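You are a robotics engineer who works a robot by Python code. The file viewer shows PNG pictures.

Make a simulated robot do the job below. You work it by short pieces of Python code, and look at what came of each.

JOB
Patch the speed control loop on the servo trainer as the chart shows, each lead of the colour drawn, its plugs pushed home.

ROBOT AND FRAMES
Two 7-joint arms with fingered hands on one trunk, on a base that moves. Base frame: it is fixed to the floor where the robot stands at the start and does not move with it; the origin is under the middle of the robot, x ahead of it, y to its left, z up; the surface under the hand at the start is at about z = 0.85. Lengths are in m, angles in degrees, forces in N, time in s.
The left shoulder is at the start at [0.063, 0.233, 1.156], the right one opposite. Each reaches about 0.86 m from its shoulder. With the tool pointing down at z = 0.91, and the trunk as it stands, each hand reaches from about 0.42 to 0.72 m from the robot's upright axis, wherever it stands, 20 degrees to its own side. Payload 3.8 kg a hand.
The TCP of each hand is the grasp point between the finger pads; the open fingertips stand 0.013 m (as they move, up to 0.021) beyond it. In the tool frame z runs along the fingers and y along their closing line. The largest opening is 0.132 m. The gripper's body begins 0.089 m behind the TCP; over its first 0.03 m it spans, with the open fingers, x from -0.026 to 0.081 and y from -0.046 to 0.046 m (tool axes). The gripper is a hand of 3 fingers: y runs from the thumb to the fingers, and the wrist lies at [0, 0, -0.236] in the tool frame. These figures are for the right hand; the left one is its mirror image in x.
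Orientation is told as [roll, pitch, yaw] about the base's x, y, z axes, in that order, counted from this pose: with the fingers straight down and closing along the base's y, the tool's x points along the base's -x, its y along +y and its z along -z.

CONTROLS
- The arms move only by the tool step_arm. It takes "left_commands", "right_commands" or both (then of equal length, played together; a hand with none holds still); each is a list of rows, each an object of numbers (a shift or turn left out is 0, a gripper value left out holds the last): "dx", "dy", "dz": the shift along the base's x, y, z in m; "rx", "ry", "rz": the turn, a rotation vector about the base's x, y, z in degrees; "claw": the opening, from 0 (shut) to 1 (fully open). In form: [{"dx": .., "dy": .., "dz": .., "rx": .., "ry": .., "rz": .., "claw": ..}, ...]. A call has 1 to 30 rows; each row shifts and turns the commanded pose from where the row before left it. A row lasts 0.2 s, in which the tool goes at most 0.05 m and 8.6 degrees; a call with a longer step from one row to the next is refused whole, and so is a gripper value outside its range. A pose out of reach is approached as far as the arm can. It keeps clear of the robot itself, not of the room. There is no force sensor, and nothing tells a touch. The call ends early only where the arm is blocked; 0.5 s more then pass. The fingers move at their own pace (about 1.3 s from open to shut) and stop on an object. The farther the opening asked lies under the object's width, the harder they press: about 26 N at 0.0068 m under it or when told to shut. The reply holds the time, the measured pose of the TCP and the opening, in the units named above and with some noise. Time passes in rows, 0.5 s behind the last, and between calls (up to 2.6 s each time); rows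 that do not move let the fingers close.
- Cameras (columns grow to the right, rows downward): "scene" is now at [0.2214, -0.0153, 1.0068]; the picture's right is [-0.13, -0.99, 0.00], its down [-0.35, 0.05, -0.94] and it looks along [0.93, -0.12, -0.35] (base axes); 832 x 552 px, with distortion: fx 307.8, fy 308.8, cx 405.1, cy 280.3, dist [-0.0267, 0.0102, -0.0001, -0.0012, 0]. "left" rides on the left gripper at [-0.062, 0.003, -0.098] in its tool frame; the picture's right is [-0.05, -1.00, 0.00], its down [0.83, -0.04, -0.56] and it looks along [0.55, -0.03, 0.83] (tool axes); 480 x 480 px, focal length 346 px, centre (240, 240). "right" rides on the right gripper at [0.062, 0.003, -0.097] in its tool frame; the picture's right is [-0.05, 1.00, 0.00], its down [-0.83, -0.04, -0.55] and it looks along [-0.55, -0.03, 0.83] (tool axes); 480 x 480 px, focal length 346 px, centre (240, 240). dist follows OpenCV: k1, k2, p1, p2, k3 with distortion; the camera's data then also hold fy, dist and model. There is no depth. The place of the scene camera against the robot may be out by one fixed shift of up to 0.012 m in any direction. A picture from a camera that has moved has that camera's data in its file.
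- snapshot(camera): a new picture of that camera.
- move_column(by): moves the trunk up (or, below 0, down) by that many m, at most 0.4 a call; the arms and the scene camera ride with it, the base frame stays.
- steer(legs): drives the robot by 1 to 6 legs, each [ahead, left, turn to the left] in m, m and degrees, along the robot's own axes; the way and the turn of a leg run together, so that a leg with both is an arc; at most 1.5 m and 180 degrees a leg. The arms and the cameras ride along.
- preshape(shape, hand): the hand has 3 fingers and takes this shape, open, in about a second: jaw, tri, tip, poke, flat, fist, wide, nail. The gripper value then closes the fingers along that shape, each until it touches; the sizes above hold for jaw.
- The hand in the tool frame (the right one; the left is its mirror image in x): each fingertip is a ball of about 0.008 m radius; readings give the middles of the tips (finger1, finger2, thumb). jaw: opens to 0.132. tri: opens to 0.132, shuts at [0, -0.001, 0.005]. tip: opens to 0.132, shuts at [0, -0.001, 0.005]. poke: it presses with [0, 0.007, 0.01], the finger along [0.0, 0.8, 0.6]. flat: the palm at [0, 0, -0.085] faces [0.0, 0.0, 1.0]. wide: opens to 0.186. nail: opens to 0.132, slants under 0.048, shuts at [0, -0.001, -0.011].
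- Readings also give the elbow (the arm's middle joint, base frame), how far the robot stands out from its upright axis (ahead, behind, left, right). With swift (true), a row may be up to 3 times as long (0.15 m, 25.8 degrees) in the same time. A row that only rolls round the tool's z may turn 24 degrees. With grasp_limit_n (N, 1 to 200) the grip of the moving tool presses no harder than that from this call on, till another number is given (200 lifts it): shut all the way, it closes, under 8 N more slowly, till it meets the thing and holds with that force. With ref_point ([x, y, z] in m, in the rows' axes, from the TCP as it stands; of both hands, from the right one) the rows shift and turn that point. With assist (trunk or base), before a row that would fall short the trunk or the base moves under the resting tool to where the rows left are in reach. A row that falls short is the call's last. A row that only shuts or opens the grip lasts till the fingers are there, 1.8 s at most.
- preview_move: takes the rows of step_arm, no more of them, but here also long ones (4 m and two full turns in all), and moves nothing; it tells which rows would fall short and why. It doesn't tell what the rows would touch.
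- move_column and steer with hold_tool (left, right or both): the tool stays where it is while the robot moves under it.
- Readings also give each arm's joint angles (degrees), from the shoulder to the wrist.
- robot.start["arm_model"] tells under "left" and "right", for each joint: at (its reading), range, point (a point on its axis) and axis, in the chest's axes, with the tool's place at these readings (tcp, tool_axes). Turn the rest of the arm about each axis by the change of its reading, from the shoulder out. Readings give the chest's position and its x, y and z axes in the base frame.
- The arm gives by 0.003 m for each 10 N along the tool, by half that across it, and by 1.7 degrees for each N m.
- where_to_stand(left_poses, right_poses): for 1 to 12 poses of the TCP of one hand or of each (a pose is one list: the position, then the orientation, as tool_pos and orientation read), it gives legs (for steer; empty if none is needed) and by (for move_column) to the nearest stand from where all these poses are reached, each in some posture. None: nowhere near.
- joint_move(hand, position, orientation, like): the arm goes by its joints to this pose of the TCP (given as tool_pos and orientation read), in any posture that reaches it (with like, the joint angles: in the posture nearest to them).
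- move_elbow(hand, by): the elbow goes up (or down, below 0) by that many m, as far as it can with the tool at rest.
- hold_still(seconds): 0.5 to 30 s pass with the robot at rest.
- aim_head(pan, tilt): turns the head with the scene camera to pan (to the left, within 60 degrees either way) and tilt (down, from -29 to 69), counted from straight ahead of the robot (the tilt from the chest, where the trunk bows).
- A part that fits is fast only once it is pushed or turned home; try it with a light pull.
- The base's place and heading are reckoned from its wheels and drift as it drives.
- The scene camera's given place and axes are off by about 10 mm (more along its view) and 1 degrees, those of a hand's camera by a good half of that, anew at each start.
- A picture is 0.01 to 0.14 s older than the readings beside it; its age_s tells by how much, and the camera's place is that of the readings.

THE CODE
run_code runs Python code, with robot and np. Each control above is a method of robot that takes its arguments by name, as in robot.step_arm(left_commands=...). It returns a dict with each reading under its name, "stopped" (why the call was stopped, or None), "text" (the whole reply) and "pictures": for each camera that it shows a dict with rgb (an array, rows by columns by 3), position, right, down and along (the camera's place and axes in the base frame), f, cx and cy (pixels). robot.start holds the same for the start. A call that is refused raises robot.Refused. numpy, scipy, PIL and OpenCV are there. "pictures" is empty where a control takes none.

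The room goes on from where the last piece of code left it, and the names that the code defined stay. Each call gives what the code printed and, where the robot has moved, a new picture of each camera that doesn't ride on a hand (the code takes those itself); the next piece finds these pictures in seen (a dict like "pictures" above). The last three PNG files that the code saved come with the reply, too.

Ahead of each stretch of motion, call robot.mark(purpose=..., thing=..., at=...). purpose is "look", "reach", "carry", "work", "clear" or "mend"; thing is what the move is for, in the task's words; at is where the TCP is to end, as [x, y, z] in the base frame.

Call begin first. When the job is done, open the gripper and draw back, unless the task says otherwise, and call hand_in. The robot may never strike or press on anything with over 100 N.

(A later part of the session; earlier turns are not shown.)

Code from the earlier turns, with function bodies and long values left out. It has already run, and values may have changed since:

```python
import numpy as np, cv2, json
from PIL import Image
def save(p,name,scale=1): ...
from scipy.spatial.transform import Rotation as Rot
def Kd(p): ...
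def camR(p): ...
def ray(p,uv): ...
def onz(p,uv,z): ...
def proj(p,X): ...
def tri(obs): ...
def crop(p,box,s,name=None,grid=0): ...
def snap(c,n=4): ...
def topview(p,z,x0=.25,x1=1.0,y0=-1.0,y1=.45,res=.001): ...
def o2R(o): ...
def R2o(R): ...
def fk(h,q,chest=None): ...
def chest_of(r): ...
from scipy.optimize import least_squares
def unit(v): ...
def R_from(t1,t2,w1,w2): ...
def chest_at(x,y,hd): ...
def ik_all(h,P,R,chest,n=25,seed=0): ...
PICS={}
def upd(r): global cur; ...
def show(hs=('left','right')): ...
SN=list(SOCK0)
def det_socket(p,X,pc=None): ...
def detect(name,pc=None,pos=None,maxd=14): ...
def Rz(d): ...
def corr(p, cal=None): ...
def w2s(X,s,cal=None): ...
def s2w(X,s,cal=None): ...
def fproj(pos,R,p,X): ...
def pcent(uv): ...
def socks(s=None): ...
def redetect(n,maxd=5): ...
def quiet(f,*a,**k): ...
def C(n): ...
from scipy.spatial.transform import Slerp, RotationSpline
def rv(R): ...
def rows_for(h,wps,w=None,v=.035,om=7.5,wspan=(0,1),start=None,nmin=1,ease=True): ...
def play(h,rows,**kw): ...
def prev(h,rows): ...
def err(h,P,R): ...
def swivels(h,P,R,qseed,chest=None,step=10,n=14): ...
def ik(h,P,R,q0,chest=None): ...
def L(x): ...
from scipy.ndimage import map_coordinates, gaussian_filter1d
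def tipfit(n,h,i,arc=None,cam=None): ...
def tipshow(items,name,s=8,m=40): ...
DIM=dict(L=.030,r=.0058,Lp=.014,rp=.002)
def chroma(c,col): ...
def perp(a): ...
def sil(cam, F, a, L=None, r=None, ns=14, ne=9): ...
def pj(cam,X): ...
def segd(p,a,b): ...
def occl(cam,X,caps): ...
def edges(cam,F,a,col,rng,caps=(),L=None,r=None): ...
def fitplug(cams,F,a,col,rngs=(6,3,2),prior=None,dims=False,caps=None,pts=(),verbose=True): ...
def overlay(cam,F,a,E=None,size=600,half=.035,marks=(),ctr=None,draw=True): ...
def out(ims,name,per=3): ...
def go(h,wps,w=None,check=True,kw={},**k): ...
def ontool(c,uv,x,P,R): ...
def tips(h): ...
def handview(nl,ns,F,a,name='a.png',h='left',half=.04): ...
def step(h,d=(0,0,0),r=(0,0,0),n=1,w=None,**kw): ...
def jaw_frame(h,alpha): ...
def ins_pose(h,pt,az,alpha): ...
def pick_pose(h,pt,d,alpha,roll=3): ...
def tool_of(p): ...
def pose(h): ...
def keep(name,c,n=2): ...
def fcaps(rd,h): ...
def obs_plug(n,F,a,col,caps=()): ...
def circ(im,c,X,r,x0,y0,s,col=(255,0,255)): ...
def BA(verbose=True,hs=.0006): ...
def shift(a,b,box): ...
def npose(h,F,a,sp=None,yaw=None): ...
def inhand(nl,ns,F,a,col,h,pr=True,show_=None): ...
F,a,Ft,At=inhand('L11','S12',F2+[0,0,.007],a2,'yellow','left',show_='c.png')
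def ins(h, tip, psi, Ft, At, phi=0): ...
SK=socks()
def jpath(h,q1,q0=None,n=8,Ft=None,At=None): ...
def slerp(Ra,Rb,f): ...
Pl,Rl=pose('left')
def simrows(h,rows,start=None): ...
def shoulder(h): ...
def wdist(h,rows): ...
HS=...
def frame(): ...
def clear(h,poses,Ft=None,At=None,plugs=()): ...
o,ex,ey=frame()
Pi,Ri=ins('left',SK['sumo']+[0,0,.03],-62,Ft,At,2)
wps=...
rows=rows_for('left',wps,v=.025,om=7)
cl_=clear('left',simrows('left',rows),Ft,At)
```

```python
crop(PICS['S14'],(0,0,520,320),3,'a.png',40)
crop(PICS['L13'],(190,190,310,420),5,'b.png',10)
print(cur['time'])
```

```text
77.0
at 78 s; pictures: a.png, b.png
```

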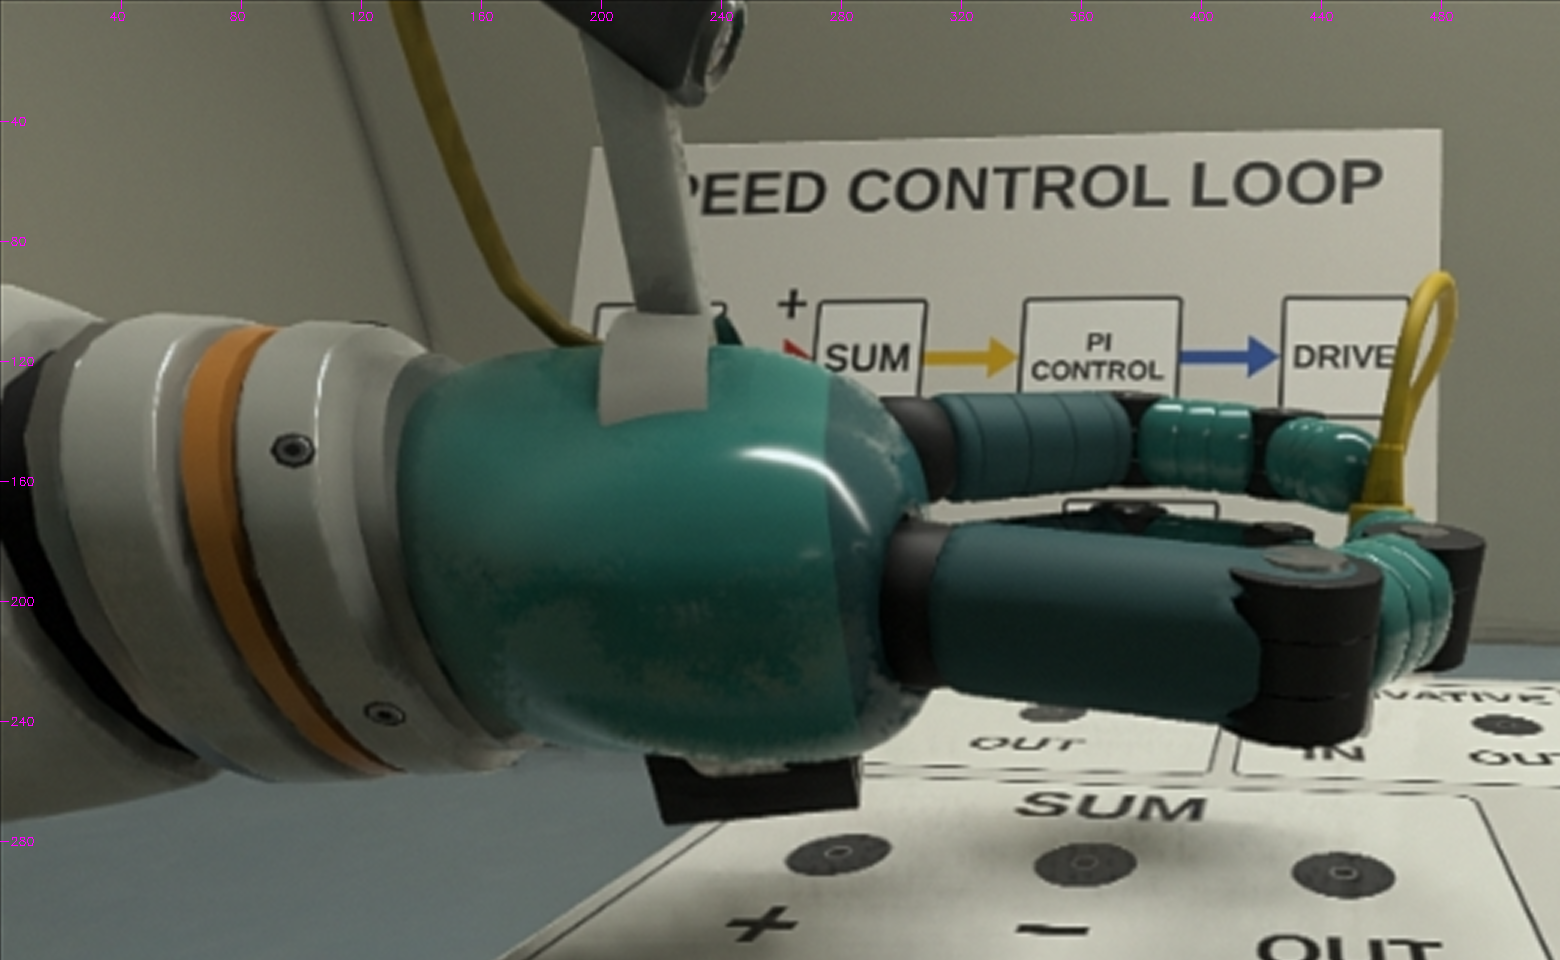

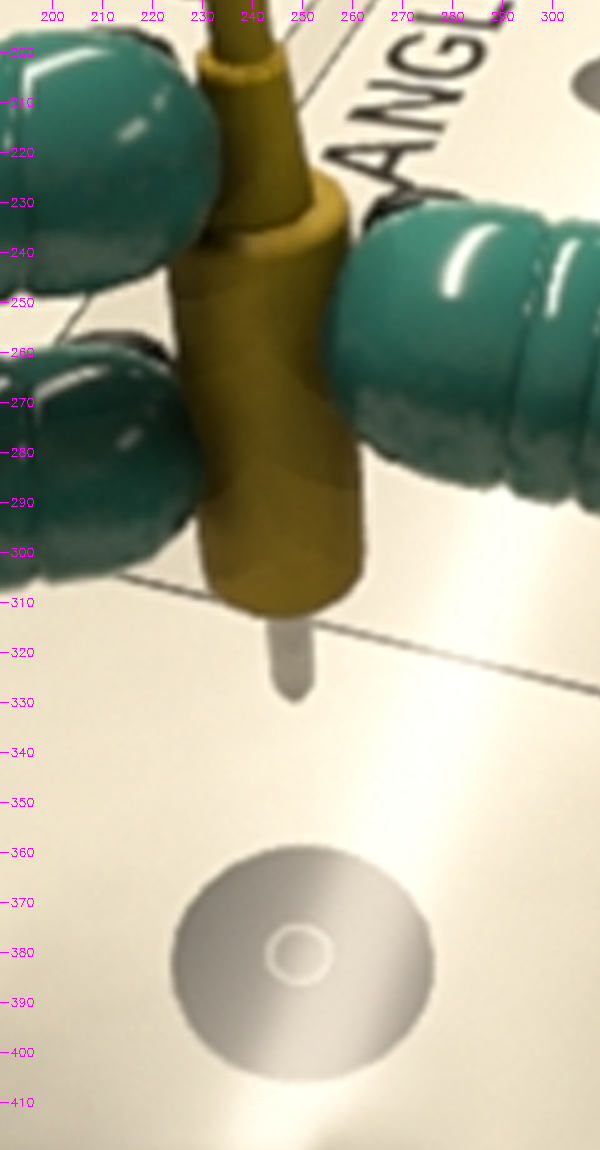

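```python
RS=.0109; HOLE=np.array([0,0,.0014]); _t2=np.linspace(0,2*np.pi,36,endpoint=False); CIRC=np.c_[np.cos(_t2),np.sin(_t2),0*_t2]
def sock_edges(cam,X,rng,rs=None):
    P=X+(rs or RS)*CIRC
    if ((P-cam['position'])@cam['along']).min()<.04: return {}
    uv=pj(cam,P); t=np.roll(uv,-1,0)-np.roll(uv,1,0); n=np.c_[t[:,1],-t[:,0]]; n/=np.linalg.norm(n,axis=1)[:,None]; n*=np.sign(((uv-uv.mean(0))*n).sum(1))[:,None]
    im=cam['rgb'].astype(float); o={}; s=np.arange(-rng-2.5,rng+2.51,.25)
    for i in range(len(P)):
        xs,ys=(uv[i]+s[:,None]*n[i]).T
        if xs.min()<0 or ys.min()<0 or xs.max()>im.shape[1]-1 or ys.max()>im.shape[0]-1: continue
        cl=np.array([map_coordinates(im[...,k],[ys,xs],order=1) for k in range(3)]).T; g=cl.mean(1); dg=np.gradient(gaussian_filter1d(g,2)); dg[:8]=0; dg[-8:]=0
        j=int(np.argmax(dg))
        if j<7 or j>len(s)-8: continue
        ci,co=cl[j-7],cl[j+7]
        if co.mean()<ci.mean()*1.1+6 or co.mean()<70 or np.ptp(co)>.33*co.mean() or np.ptp(ci)>.33*ci.mean()+8: continue
        tt=np.clip((g[j-7:j+8]-g[j-7])/(g[j+7]-g[j-7]),0,1); o[i]=(uv[i]+(s[j+7]-tt.mean()*3.5)*n[i],n[i])
    return o
def register(n,skip=(),sig=None,verbose=True,fitr=False):
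    c=corr(PICS[n]); SKs=socks(PICS[n]['stand']); p0=c['position'].copy(); R0_=camR(c); x=np.zeros(7); sig=sig or (.0004 if c['cam']=='scene' else .001)
    def mk(x):
        q=dict(c); R=R0_@Rot.from_rotvec(x[3:6]*1e-3).as_matrix(); q.update(position=p0+x[:3]*1e-3,right=R[:,0],down=R[:,1],along=R[:,2]); return q
    for rng in ((3,2) if c['cam']=='scene' and sig<.001 else (6,3,2)):
        q=mk(x); E={k:sock_edges(q,SKs[k],rng,RS+x[6]*1e-3) for k in SN if k not in skip}; E={k:e for k,e in E.items() if len(e)>=16}
        def f(x):
            q=mk(x); o=[x[:3]*1e-3/sig,x[3:6]/1.2,[x[6]/(.5 if fitr else .1)]]
            for k,e in E.items():
                uv=pj(q,SKs[k]+(RS+x[6]*1e-3)*CIRC); o.append(np.array([(uv[i]-p)@nn for i,(p,nn) in e.items()])/.8)
            return np.concatenate(o)
        s=least_squares(f,x,loss='cauchy',f_scale=1); x=s.x
    if verbose: print(n,'reg',x.round(2),{k:len(e) for k,e in E.items()},'rms %.2f'%(np.sqrt(np.mean(np.minimum(s.fun[7:]**2,4)))*.8 if E else 0))
    return mk(x)
cl=register('L13',fitr=True); cs=register('S14',fitr=True)
print('hole in hand cam',pj(cl,SK['sumo']+HOLE),'in head',pj(cs,SK['sumo']+HOLE))
crop(PICS['S14'],(425,120,495,200),10,'a.png',10); crop(PICS['S14'],(425,275,470,310),16,'b.png',10)
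```

```text
L13 reg [-0.38 -2.4  -2.03 -0.79 -1.58 -4.28  0.03] {'sumo': 36, 'angle': 36, 'tacho': 36, 'pio': 36, 'drive': 23} rms 0.22
S14 reg [-0.06  0.04 -0.07  0.01  0.01 -0.01  0.12] {'sump': 36, 'summ': 36, 'sumo': 36, 'angle': 36, 'setp': 24, 'dero': 36, 'pii': 36, 'pio': 36, 'drive': 36} rms 0.14
hole in hand cam [[249.8112 378.961 ]] in head [[447.4448 288.9637]]
at 78 s; pictures: a.png, b.png
```

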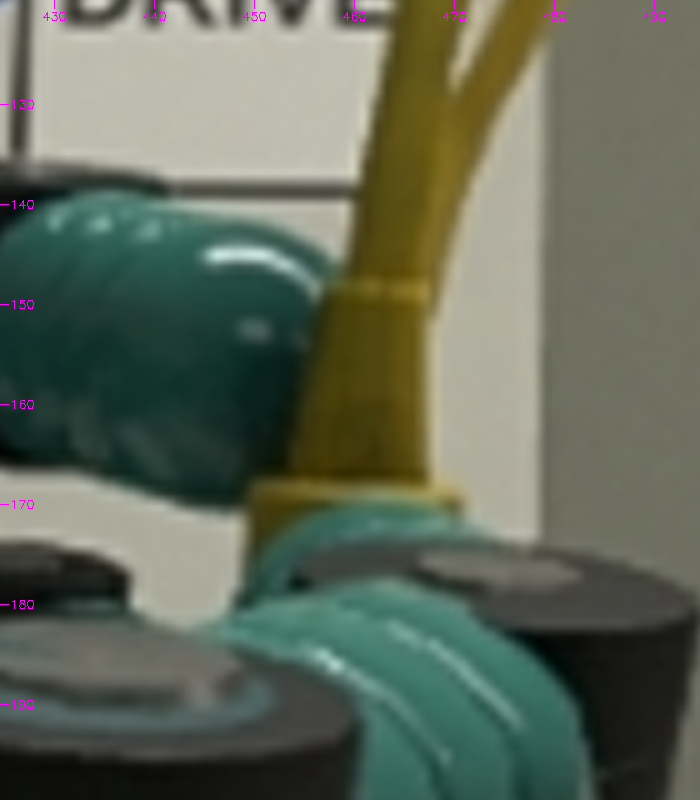

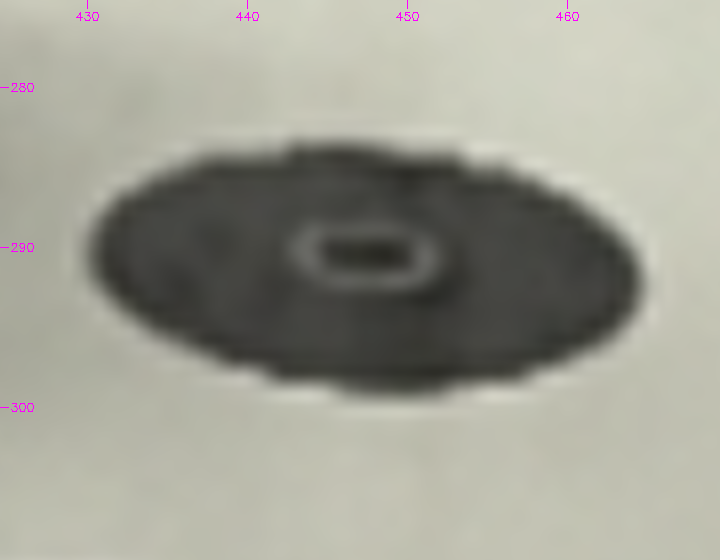

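```python
HOLE=np.array([0,0,.0003]); RS=.011
def held(cl,cs,Ft,At,col,h,pts=(),prior_w=1,name='a.png',sock=None,use_s=True):
    # tool pose consistent with the registered hand camera
    p=PICS[cl['name']]; Pt,Rt=tool_of(p); c0=corr(p); dR=camR(cl)@camR(c0).T; Pt=cl['position']+dR@(Pt-c0['position']); Rt=dR@Rt
    caps=[]
    for i,t in enumerate(p['rd'][h+'_fingertips']):
        t=np.array(t); sg=1 if i<2 else -1; b=t+[0,.021*sg,0]; b2=b+[0,.021*sg,-.026]; b3=b2+[0,-.02*sg,-.047]
        caps+=[(Pt+Rt@t,Pt+Rt@b,.0086),(Pt+Rt@b,Pt+Rt@b2,.0115),(Pt+Rt@b2,Pt+Rt@b3,.014)]
    def pr(F,a):
        g=Rt.T@(F-a*.02-Pt); g0=Ft-At*.02; return np.array([(g[2]-g0[2])/.001,((Rt.T@a)[2]-At[2])/.03])*prior_w
    cams=[cl]+([cs] if cs is not None and use_s else [])
    F,a,E=fitplug(cams,Pt+Rt@Ft,Rt@At,col,rngs=(5,3,2),prior=pr,caps=[caps]*len(cams),pts=pts)
    Ft2,At2=Rt.T@(F-Pt),Rt.T@a; tip=F+a*DIM['Lp']; print('in tool F',(Ft2*1e3).round(1),'a',At2.round(3),'| tilt deg',np.degrees(a[:2]).round(1),'hand pitch %.1f'%np.degrees(-Rt[2,2]))
    if sock:
        H=socks()[sock]+HOLE; e=tip-H; fw=unit(Rt[:,2]*[1,1,0]); sd=np.cross([0,0,1],fw)
        print('tip - hole mm',(e*1e3).round(2),' fwd %.2f left %.2f'%(e@fw*1e3,e@sd*1e3),'px',pj(cl,tip)[0].round(1),pj(cl,H)[0].round(1))
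    ims=[overlay(cl,F,a,E[0],750,.032,marks=[socks()[sock]+HOLE] if sock else [],ctr=F)]
    if cs is not None: ims.append(overlay(cs,F,a,E[1] if len(E)>1 else None,750,.04,marks=[socks()[sock]+HOLE] if sock else [],ctr=F-a*.01))
    out(ims,name)
    return dict(F=F,a=a,tip=tip,Ft=Ft2,At=At2,P=Pt,R=Rt)
_reg=register
def register(n,**k):
    c=_reg(n,**k); c['name']=n; return c
cl=register('L13'); cs=register('S14')
H0=held(cl,cs,Ft,At,'yellow','left',pts=[(cl,.014,np.array([248.4,329.8]),.5)],sock='sumo',use_s=False)
H=held(cl,cs,Ft,At,'yellow','left',pts=[(cl,.014,np.array([248.4,329.8]),.5),(cs,-.03,np.array([460.3,168.8]),.4),(cs,-.0405,np.array([462.2,148.8]),np.array([.4,3]))],sock='sumo',use_s=False)
```

```text
L13 reg [-0.39 -2.39 -1.97 -0.9  -1.59 -4.24 -0.05] {'sumo': 36, 'angle': 36, 'tacho': 36, 'pio': 36, 'drive': 23} rms 0.22
S14 reg [-0.06  0.04 -0.07  0.01  0.   -0.01  0.01] {'sump': 36, 'summ': 36, 'sumo': 36, 'angle': 36, 'setp': 24, 'dero': 36, 'pii': 36, 'pio': 36, 'drive': 36} rms 0.14
F [ 0.4561 -0.2181  0.9392] a [-0.0344  0.0421 -0.9985] dims [0.03  0.006] n [20] rms 0.35 sd mm [0.23 0.41 0.5 ] deg [1.  0.6]
in tool F [25.3 -3.6 -6.2] a [ 0.992 -0.116 -0.038] | tilt deg [-2.   2.4] hand pitch 0.9
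tip - hole mm [ 1.44 -4.43 26.54]  fwd 4.59 left -0.80 px [248.5 329.1] [249.9 380.5]
F [ 0.455 -0.216  0.942] a [-0.0133  0.0022 -0.9999] dims [0.03  0.006] n [20] rms 0.68 sd mm [0.23 0.44 0.47] deg [0.7 0.4]
in tool F [22.7 -3.3 -8.6] a [ 0.993 -0.116  0.008] | tilt deg [-0.8  0.1] hand pitch 0.9
tip - hole mm [ 0.65 -2.87 29.23]  fwd 2.84 left -0.77 px [248.2 327.9] [249.9 380.5]
at 78 s; pictures: a.png
```

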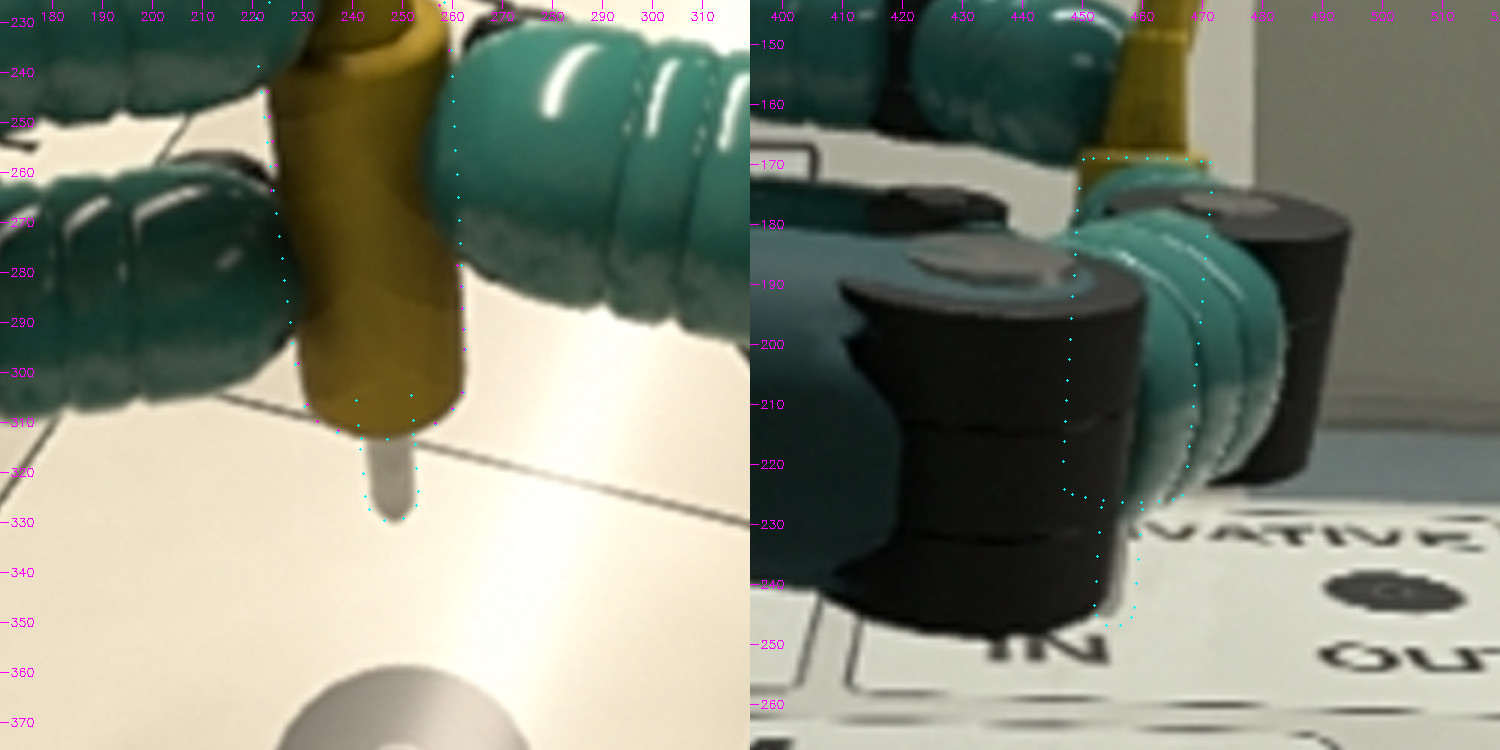

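```python
DIM.update(Lp=.0137,rp=.0017)
def move_tip(h,H,dtip,rot=(0,0,0),n=3,extra=(),**kw):
    # shift the pin's tip by dtip and turn the tool about it
    Rr=Rot.from_rotvec(rot,degrees=True).as_matrix(); tip=H['tip']
    P1=tip+np.array(dtip)+Rr@(H['P']-tip)
    rows=rows_for(h,[(P1,Rr@H['R'])],start=(H['P'],H['R']),nmin=n,v=.012)
    r=play(h,rows+list(extra),**kw); show([h]); return r
def axes(H): fw=unit(H['R'][:,2]*[1,1,0]); return fw,np.cross([0,0,1],fw)
fw,sd=axes(H); H['tip']=SK['sumo']+HOLE+fw*.0022-sd*.0008+[0,0,.030]
r=move_tip('left',H,SK['sumo']+HOLE+[0,0,.0035]-H['tip'],rot=sd*1.5+[0,0,-6],n=4)
keep('L14','left',1); keep('S15','scene',1); cl=register('L14',skip=['sumo']); cs=register('S15',skip=['sumo'])
def sockview(cl,cs,k,name='a.png',half=.02):
    X=socks()[k]+HOLE; out([overlay(c,X,np.array([0,0,-1.]),None,750,half,marks=[X],ctr=X+[0,0,.008],draw=False) for c in (cl,cs)],name)
sockview(cl,cs,'sumo')
```

```text
t 78.7 stopped None base [0.0555, -0.2514, 5.2] chest [0.072, -0.2487, 1.1379] head [4.9, 25.0]
left [0.4588, -0.2224, 0.9403] [65.7, -83.1, -133.9] w 0.0063 q [51.0, 63.2, -58.9, 125.6, -147.1, -4.4, -72.0] elb [0.2308, 0.2536, 1.0072] 
   tips [[-0.0125, 0.0106, -0.0103], [0.0124, 0.0105, -0.0105], [0.0, -0.0127, -0.0115]]
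L14 reg [ 1.08 -2.63 -1.91 -0.9  -0.82 -2.8  -0.18] {'angle': 36, 'tacho': 36, 'pii': 36, 'pio': 36} rms 0.15
S15 reg [-0.08  0.08 -0.05 -0.25  0.03  0.05  0.01] {'summ': 16, 'angle': 36, 'dero': 36, 'pii': 36, 'pio': 36, 'drive': 36} rms 0.20
at 79 s; pictures: scene, a.png
```

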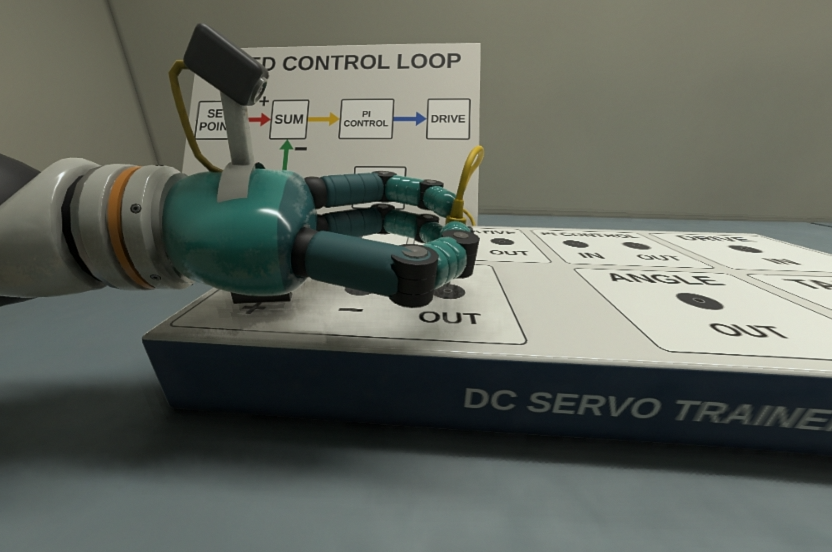

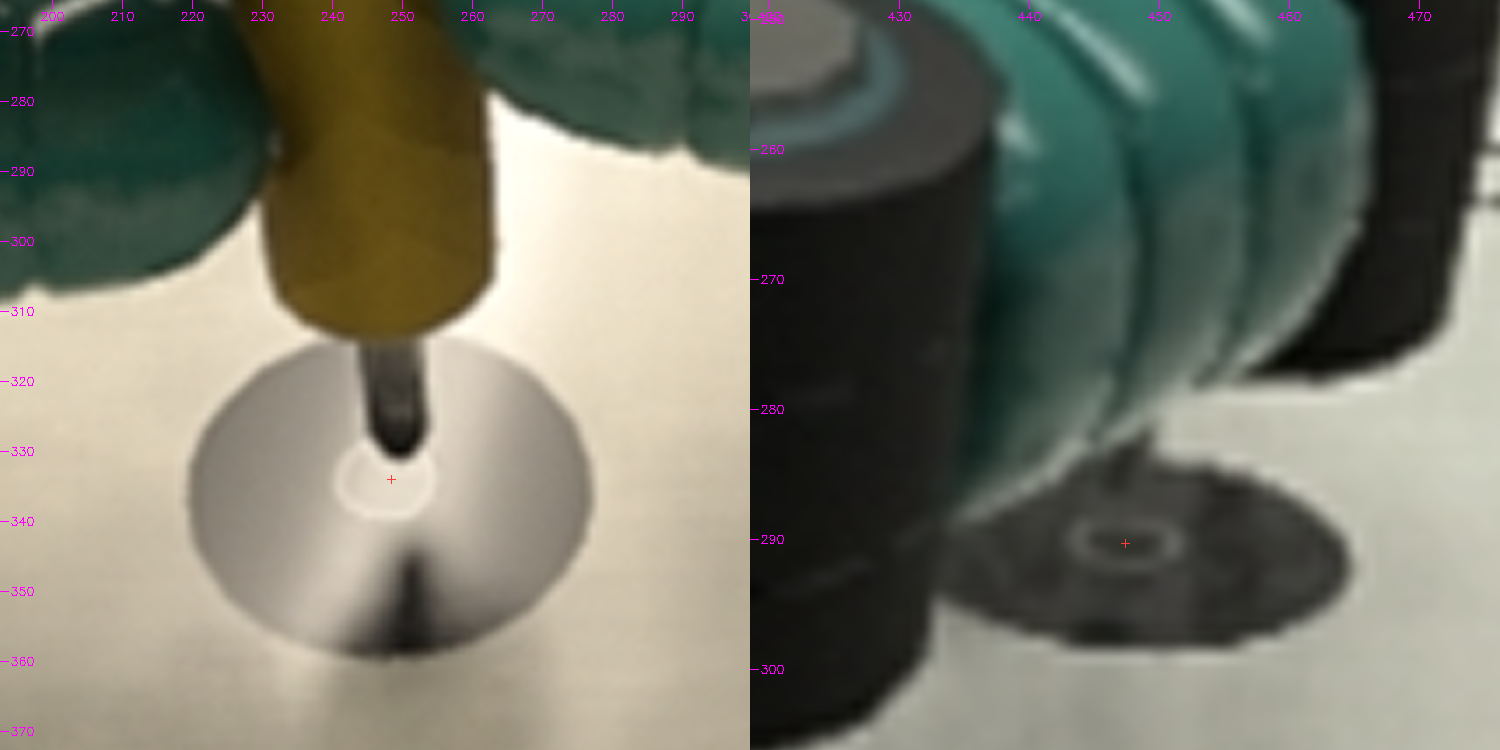

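```python
def tipdiff(cl,cs,tl,ts,hl,hs,H=None):
    T,e1=tri([(cl,tl),(cs,ts)]); O,e2=tri([(cl,hl),(cs,hs)]); d=T-O-[0,0,.0017]
    print('tip-hole mm',(d*1e3).round(2),'res',np.round(np.array(e1)-np.array(e2),1).ravel(),'hole vs model',(O*1e3).round(1)); return d
d=tipdiff(cl,cs,(249.4,326.8),(446.3,283.6),(247.5,334.7),(447.4,290.3))
H=held(cl,cs,H['Ft'],H['At'],'yellow','left',pts=[(cl,.012,np.array([249.4,326.8]),.5),(cs,.012,np.array([446.3,283.6]),.5)],sock='sumo',use_s=False)
```

```text
tip-hole mm [-1.34  0.7   3.8 ] res [ 0.1  0.8  0.4 -0.3] hole vs model [ 454.6 -213.   898.5]
F [ 0.4545 -0.2146  0.9144] a [-0.0473  0.0723 -0.9963] dims [0.03  0.006] n [20] rms 0.70 sd mm [0.26 0.61 0.77] deg [0.9 0.8]
in tool F [23.8 -3.8 -8.1] a [ 0.991 -0.126 -0.035] | tilt deg [-2.7  4.1] hand pitch 2.9
tip - hole mm [-0.39 -0.54  2.07]  fwd 0.36 left -0.56 px [249.6 329.6] [248.4 333.9]
at 79 s; pictures: a.png
```

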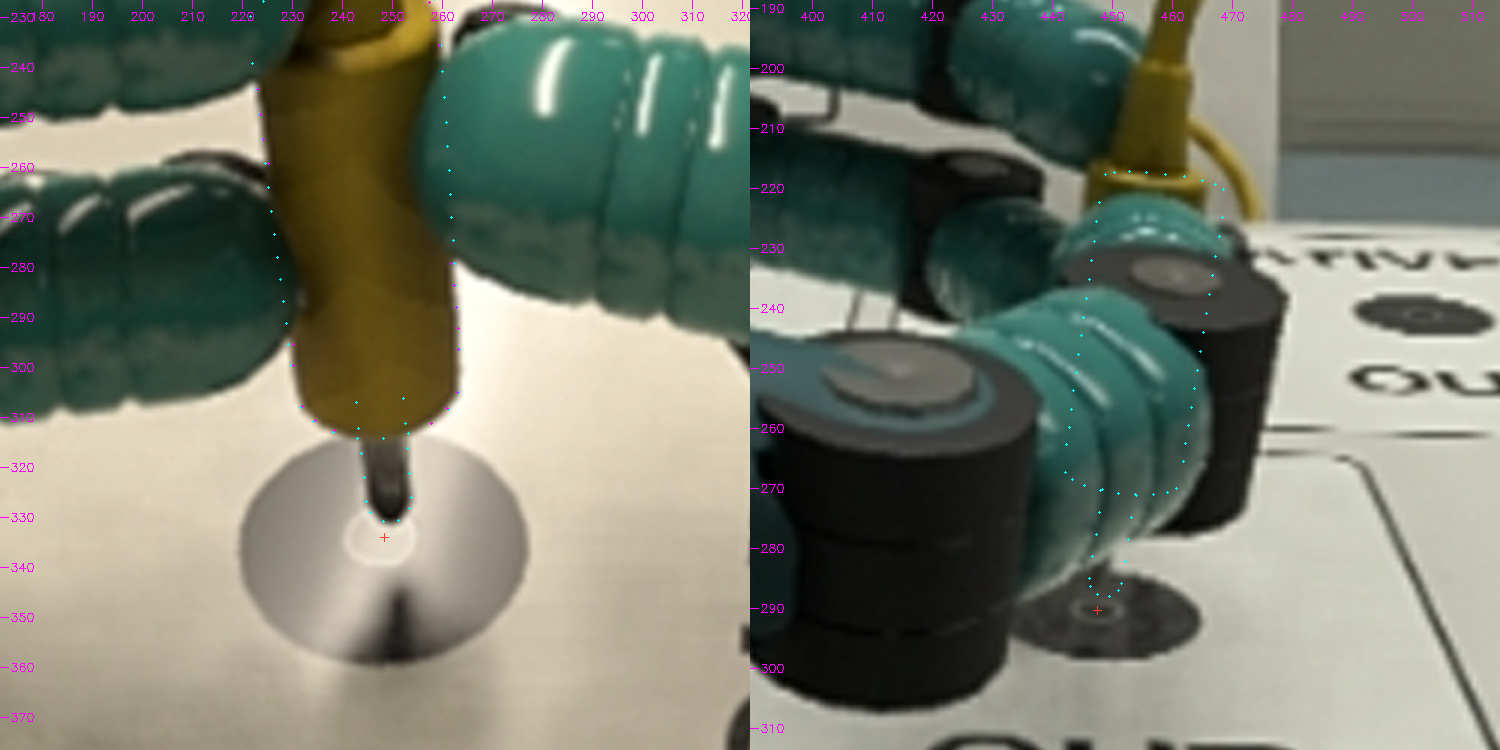

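```python
DIM.update(r=.0058)
robot.mark(purpose="work",thing="yellow plug into SUM OUT",at=[0.459,-0.222,0.923])
rows=[dict(dx=.0012,dy=-.0007,dz=-.001),dict(dz=-.002),dict(dz=-.0025),dict(dz=-.0025)]
r=upd(robot.step_arm(left_commands=rows)); show(['left'])
keep('L15','left',1); keep('S16','scene',1); cl=register('L15',skip=['sumo']); cs=register('S16',skip=['sumo'])
sockview(cl,cs,'sumo',half=.03)
print('plug in hand',shift(PICS['L14'],PICS['L15'],(225,215,262,245)),'hand in head',shift(PICS['S15'],PICS['S16'],(300,165,420,260)))
```

```text
t 79.9 stopped None base [0.0555, -0.2514, 5.2] chest [0.0718, -0.2487, 1.1382] head [4.9, 25.0]
left [0.4593, -0.2233, 0.9325] [65.9, -83.0, -134.1] w 0.0062 q [51.6, 62.8, -60.8, 124.5, -139.8, -5.7, -79.9] elb [0.2313, 0.2532, 1.0033] 
   tips [[-0.0125, 0.0106, -0.0103], [0.0124, 0.0105, -0.0105], [0.0, -0.0127, -0.0115]]
L15 reg [ 0.29 -1.9  -0.9  -0.81 -0.71 -1.58 -0.19] {'angle': 36, 'tacho': 36, 'dero': 16, 'pii': 36, 'pio': 36, 'drive': 17} rms 0.20
S16 reg [-0.06 -0.01 -0.02  0.08 -0.01  0.21  0.01] {'angle': 36, 'dero': 36, 'pii': 36, 'pio': 36, 'drive': 36} rms 0.15
plug in hand (array([ 0.21, -0.75], dtype=float32), 0.998) hand in head (array([ 1.87, 10.93], dtype=float32), 0.895)
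at 80 s; pictures: scene, a.png
```

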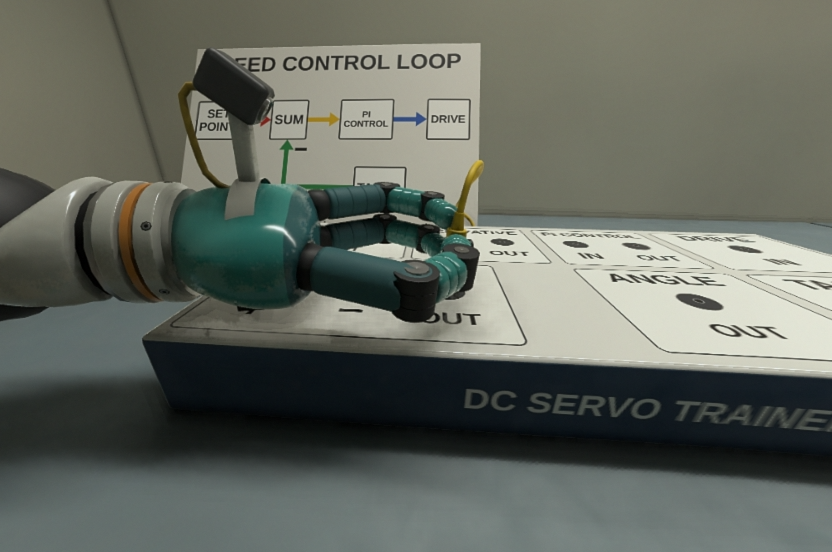

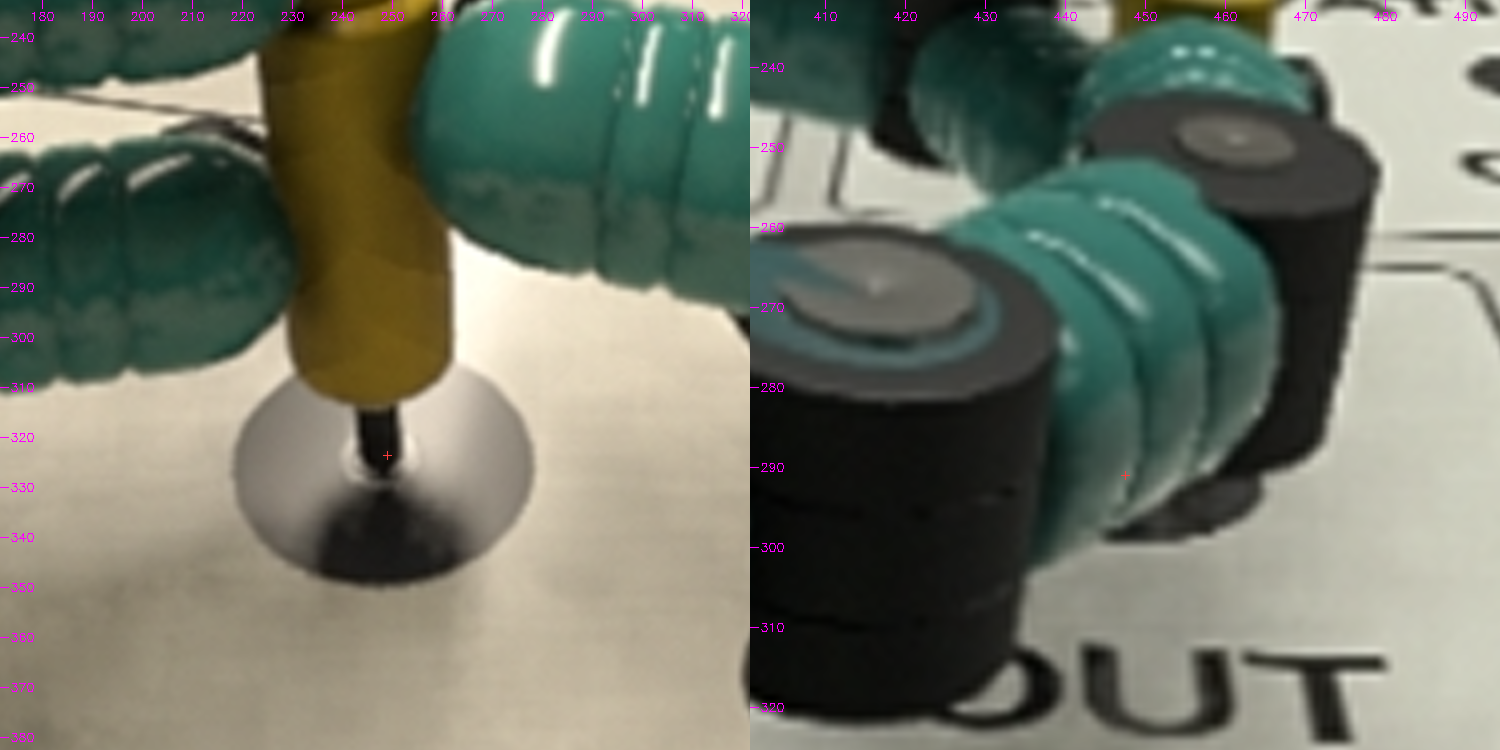

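```python
fw,sd=axes(H)
def push(h,dz,pitch,n,lim=None,dxy=(0,0)):
    P,R=pose(h); fw=unit(R[:,2]*[1,1,0]); sd=np.cross([0,0,1],fw); r=sd*pitch/n
    rows=[dict(dx=dxy[0]/n,dy=dxy[1]/n,dz=-dz/n,rx=float(r[0]),ry=float(r[1])) for i in range(n)]
    kw=dict(grasp_limit_n=lim) if lim else {}
    res=upd(robot.step_arm(**{h+'_commands':rows},ref_point=L(R[:,2]*-.008),**kw)); show([h]); return res
r=push('left',.006,1.5,3)
keep('L16','left',1); keep('S17','scene',1); cl=register('L16',skip=['sumo']); cs=register('S17',skip=['sumo'])
sockview(cl,cs,'sumo',half=.035)
print('plug in hand',shift(PICS['L14'],PICS['L16'],(225,215,262,245)),'knuckle in head',shift(PICS['S16'],PICS['S17'],(400,255,436,285)))
```

```text
t 80.9 stopped None base [0.0555, -0.2514, 5.2] chest [0.0717, -0.2487, 1.1381] head [4.9, 25.0]
left [0.4593, -0.2237, 0.9291] [57.2, -82.5, -125.5] w 0.0062 q [52.4, 63.0, -61.6, 124.5, -139.7, -4.8, -79.7] elb [0.2353, 0.2548, 1.0057] 
   tips [[-0.0125, 0.0106, -0.0103], [0.0124, 0.0105, -0.0105], [0.0, -0.0127, -0.0115]]
L16 reg [ 0.83 -0.56 -2.23 -1.28 -0.86 -3.32 -0.2 ] {'angle': 36, 'tacho': 36, 'dero': 26, 'pii': 36, 'pio': 36, 'drive': 35} rms 0.19
S17 reg [-0.02  0.   -0.02  0.05 -0.1   0.23  0.01] {'angle': 36, 'dero': 36, 'pii': 36, 'pio': 36, 'drive': 36} rms 0.15
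plug in hand (array([-0.31, -2.72], dtype=float32), 0.995) knuckle in head (array([1.07, 7.41], dtype=float32), 0.981)
at 81 s; pictures: scene, a.png
```

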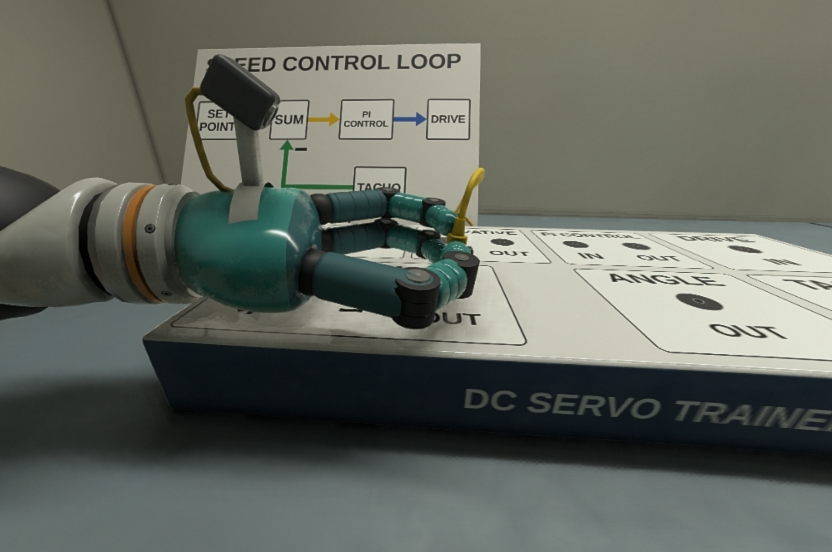

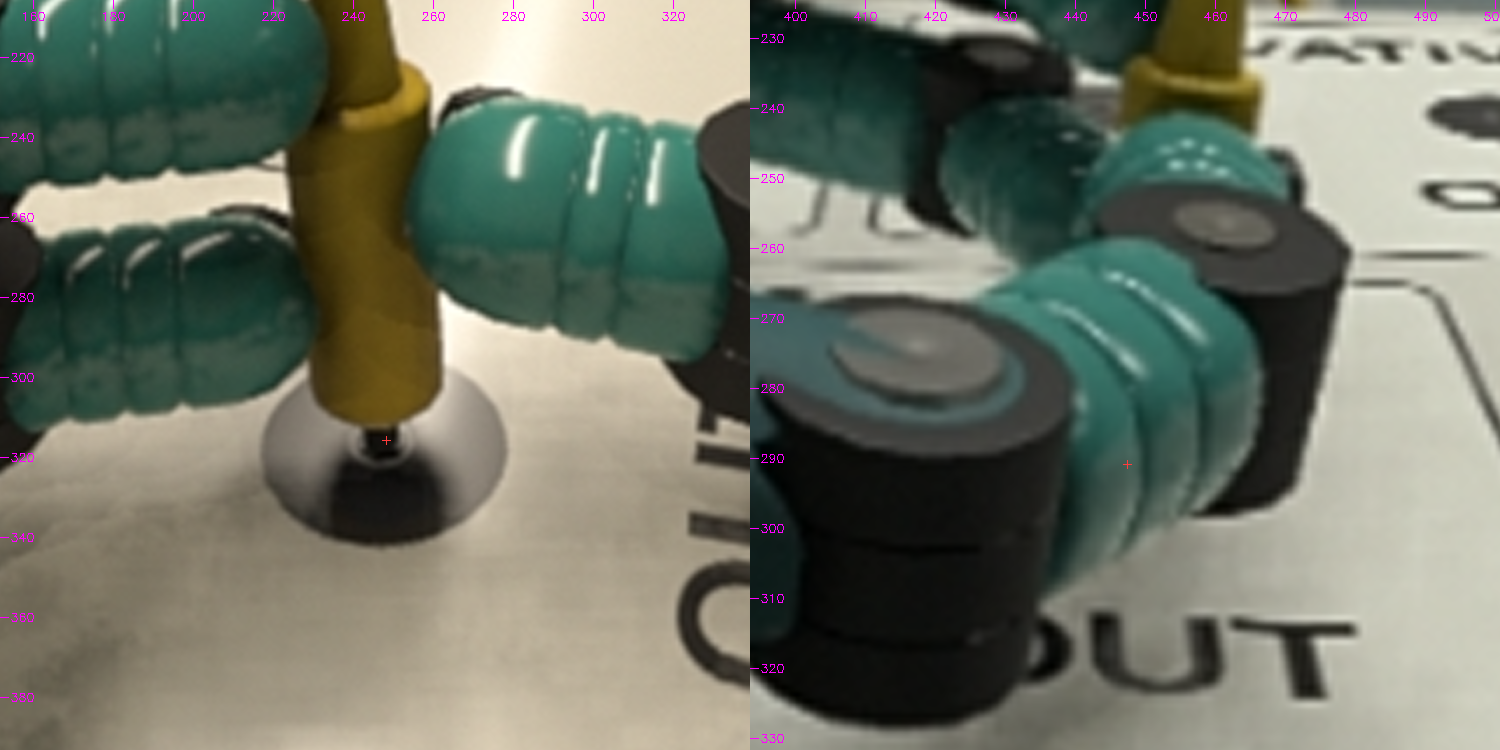

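```python
def height_at(c,uv,k):
    X=socks()[k]+HOLE; v=ray(c,uv); o=c['position']; t=((X-o)[:2]@v[:2])/(v[:2]@v[:2]); Q=o+v*t; return ((Q-X)*1e3).round(1)
def plugview(cs,k,name=None,s=12,gap=0):
    X=socks()[k]+HOLE; im=overlay(cs,X+[0,0,gap],np.array([0,0,-1.]),None,750,.03,marks=[X,X+[0,0,.03+gap]],ctr=X+[0,0,.02]); 
    if name: Image.fromarray(im).save(name)
    return im
a=crop(PICS['S15'],(435,195,480,250),14,None,10); b=crop(PICS['S16'],(435,195,480,250),14,None,10); c_=crop(PICS['S17'],(435,195,480,250),14,None,10)
out([a,b,c_],'a.png')
print([height_at(cs,uv,'sumo') for uv in [(455.5,218.7),(456,230),(456.5,235.3)]])
```

```text
[array([ 0.1, -1.9, 46.6]), array([ 0.1, -2.7, 40. ]), array([ 0.1, -3.2, 36.8])]
at 81 s; pictures: a.png
```

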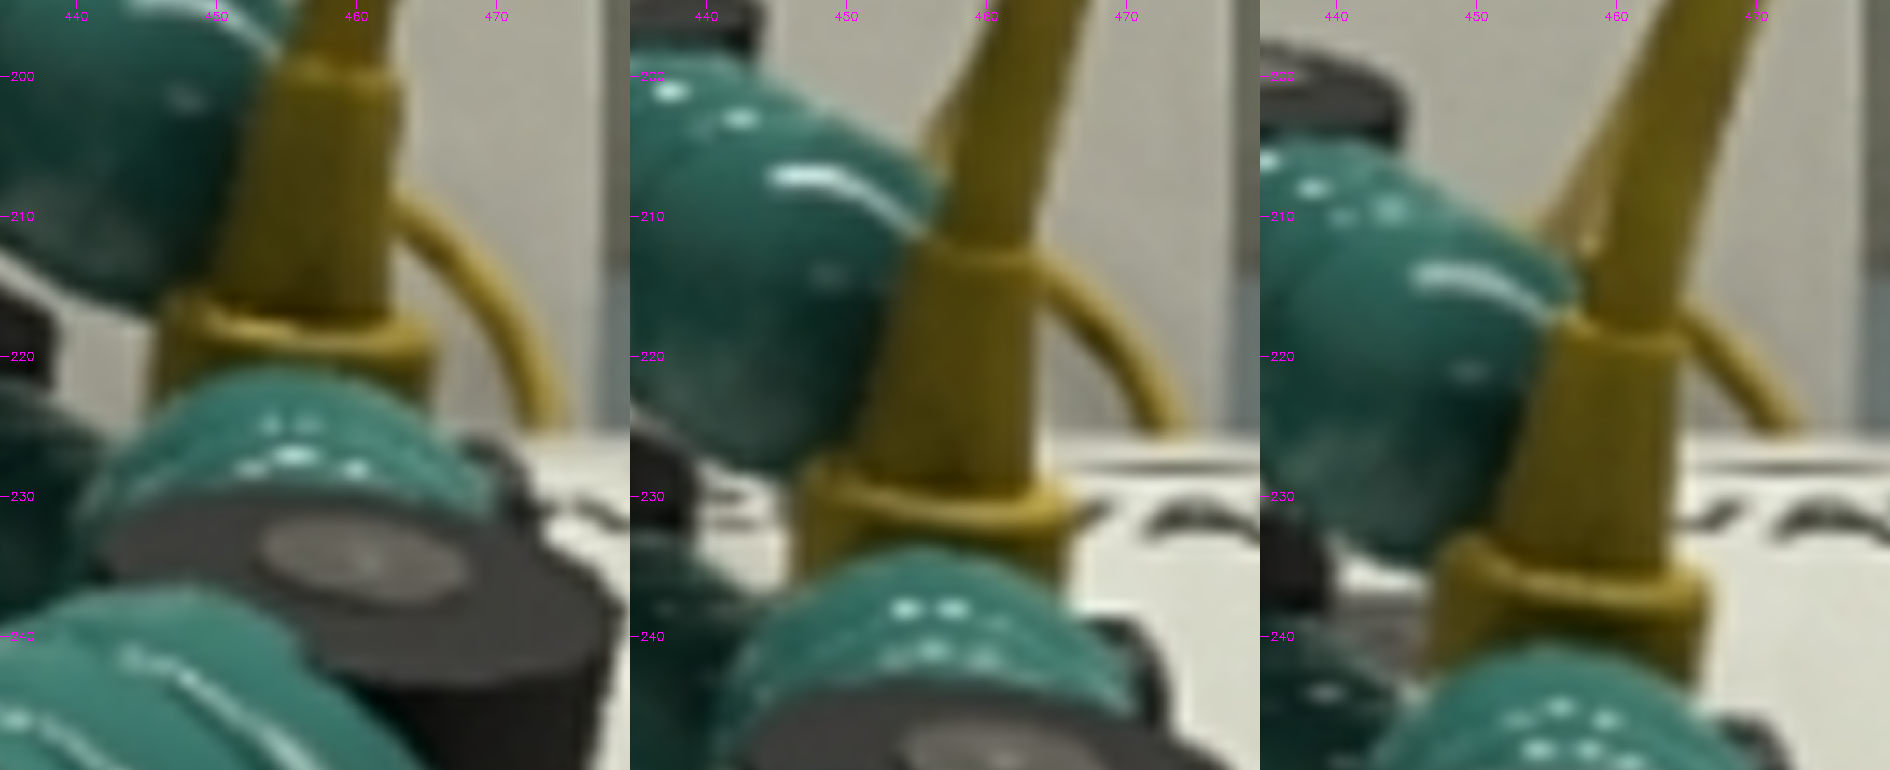

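```python
r=push('left',.004,0,3,lim=10,dxy=-fw[:2]*.002)
keep('L17','left',1); keep('S18','scene',1); cl=register('L17',skip=['sumo']); cs=register('S18',skip=['sumo'])
X=socks()['sumo']+HOLE
out([overlay(cl,X,np.array([0,0,-1.]),None,750,.035,ctr=X+[0,0,.015],draw=False),crop(PICS['S18'],(430,205,480,255),15,None,10)],'a.png')
print('plug in hand',shift(PICS['L14'],PICS['L17'],(225,215,262,245)),'knuckle in head',shift(PICS['S17'],PICS['S18'],(400,262,436,292)),'plug in head',shift(PICS['S17'],PICS['S18'],(452,212,470,239)))
```

```text
t 81.6 stopped None base [0.0555, -0.2514, 5.2] chest [0.0715, -0.2487, 1.1382] head [4.9, 25.0]
left [0.4584, -0.224, 0.927] [58.8, -82.5, -127.2] w 0.0057 q [52.3, 63.2, -62.0, 124.3, -139.9, -5.6, -79.8] elb [0.2302, 0.253, 1.0083] 
   tips [[-0.0125, 0.0106, -0.0103], [0.0124, 0.0105, -0.0105], [0.0005, -0.0126, -0.0119]]
L17 reg [-0.29 -2.55 -0.65 -2.03 -0.1  -1.98 -0.17] {'angle': 36, 'tacho': 36, 'dero': 33, 'pii': 36, 'pio': 36, 'drive': 33} rms 0.18
S18 reg [-0.04 -0.03 -0.03  0.05 -0.05  0.23  0.01] {'angle': 36, 'dero': 36, 'pii': 36, 'pio': 36, 'drive': 36} rms 0.15
plug in hand (array([-0.64, -3.76], dtype=float32), 0.993) knuckle in head (array([-1.13,  2.61], dtype=float32), 0.9) plug in head (array([-2.93,  1.35], dtype=float32), 0.924)
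at 82 s; pictures: scene, a.png
```

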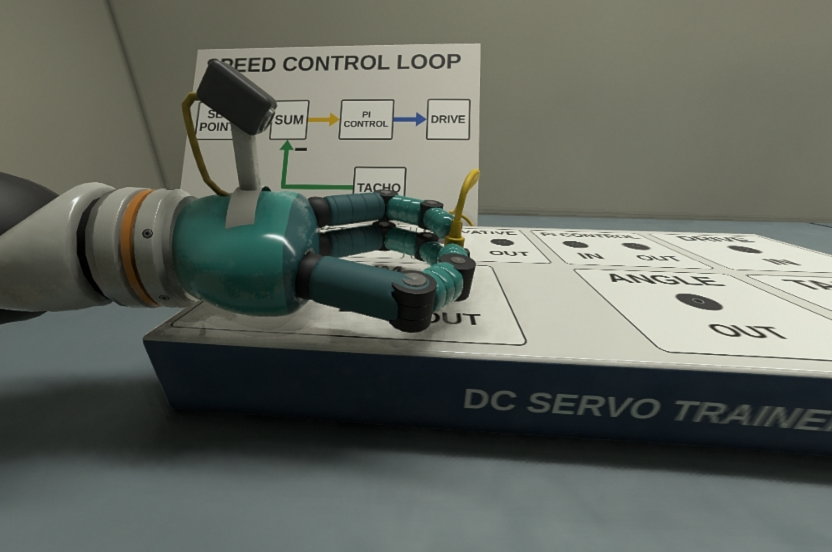

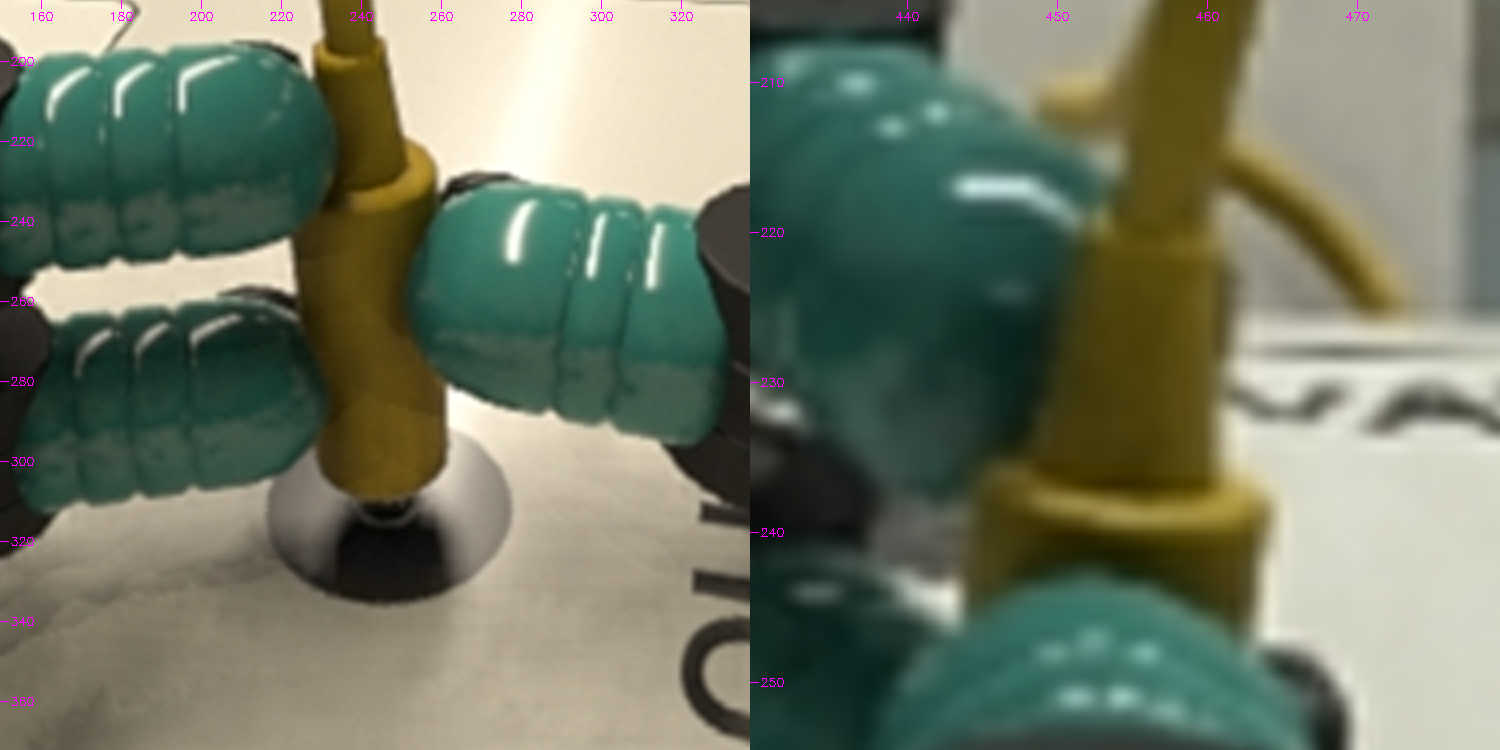

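```python
def regtool(cl):
    p=PICS[cl['name']]; Pt,Rt=tool_of(p); c0=corr(p); dR=camR(cl)@camR(c0).T; return cl['position']+dR@(Pt-c0['position']),dR@Rt
for n in ['L14','L15','L16','L17']:
    Pt,Rt=regtool(register(n,skip=['sumo'],verbose=False)); X=Pt+HS[:,:3]@Rt.T; hgt=(X[:,2]-HS[:,3]-.898)*1e3
    print(n,Pt,'pitch %.2f roll %.2f'%(np.degrees(-Rt[2,2]),np.degrees(Rt[2,1])),'finger',hgt[:6].round(),'thumb',hgt[12:17].round(),'body',hgt[17:23].round(), 'box corner %.1f'%((Pt+Rt@[.028,-.046,-.087])[2]*1e3-898))
crop(PICS['S18'],(0,150,480,360),3,'a.png',40)
print(fk('left',cur['left_joint angles'],chest_of(cur))[2])
```

```text
L14 [ 0.459  -0.2228  0.9381] pitch 2.86 roll 6.26 finger [21. 22. 24. 24. 25. 23.] thumb [30. 27. 25. 24. 26.] body [20. 16. 18. 17. 17. 14.] box corner 11.7
L15 [ 0.4599 -0.2235  0.931 ] pitch 2.89 roll 6.21 finger [14. 15. 17. 17. 18. 16.] thumb [23. 20. 18. 17. 19.] body [13.  8. 11. 10. 10.  7.] box corner 4.6
L16 [ 0.4599 -0.2239  0.9265] pitch 4.08 roll 6.18 finger [10. 11. 13. 13. 15. 13.] thumb [19. 16. 14. 13. 16.] body [11.  6.  8.  9. 10.  7.] box corner 2.0
L17 [ 0.4591 -0.2225  0.9251] pitch 3.91 roll 6.25 finger [ 8. 10. 12. 12. 13. 12.] thumb [17. 14. 13. 12. 14.] body [9. 5. 7. 7. 8. 5.] box corner 0.2
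[[ 0.0747 -0.0738  1.1319]
 [ 0.0863 -0.0058  1.134 ]
 [ 0.1236  0.0765  1.0995]
 [ 0.2323  0.2533  1.0061]
 [ 0.2913  0.1792  0.9749]
 [ 0.3706 -0.0042  0.9426]
 [ 0.3909 -0.0551  0.9389]]
at 82 s; pictures: a.png
```

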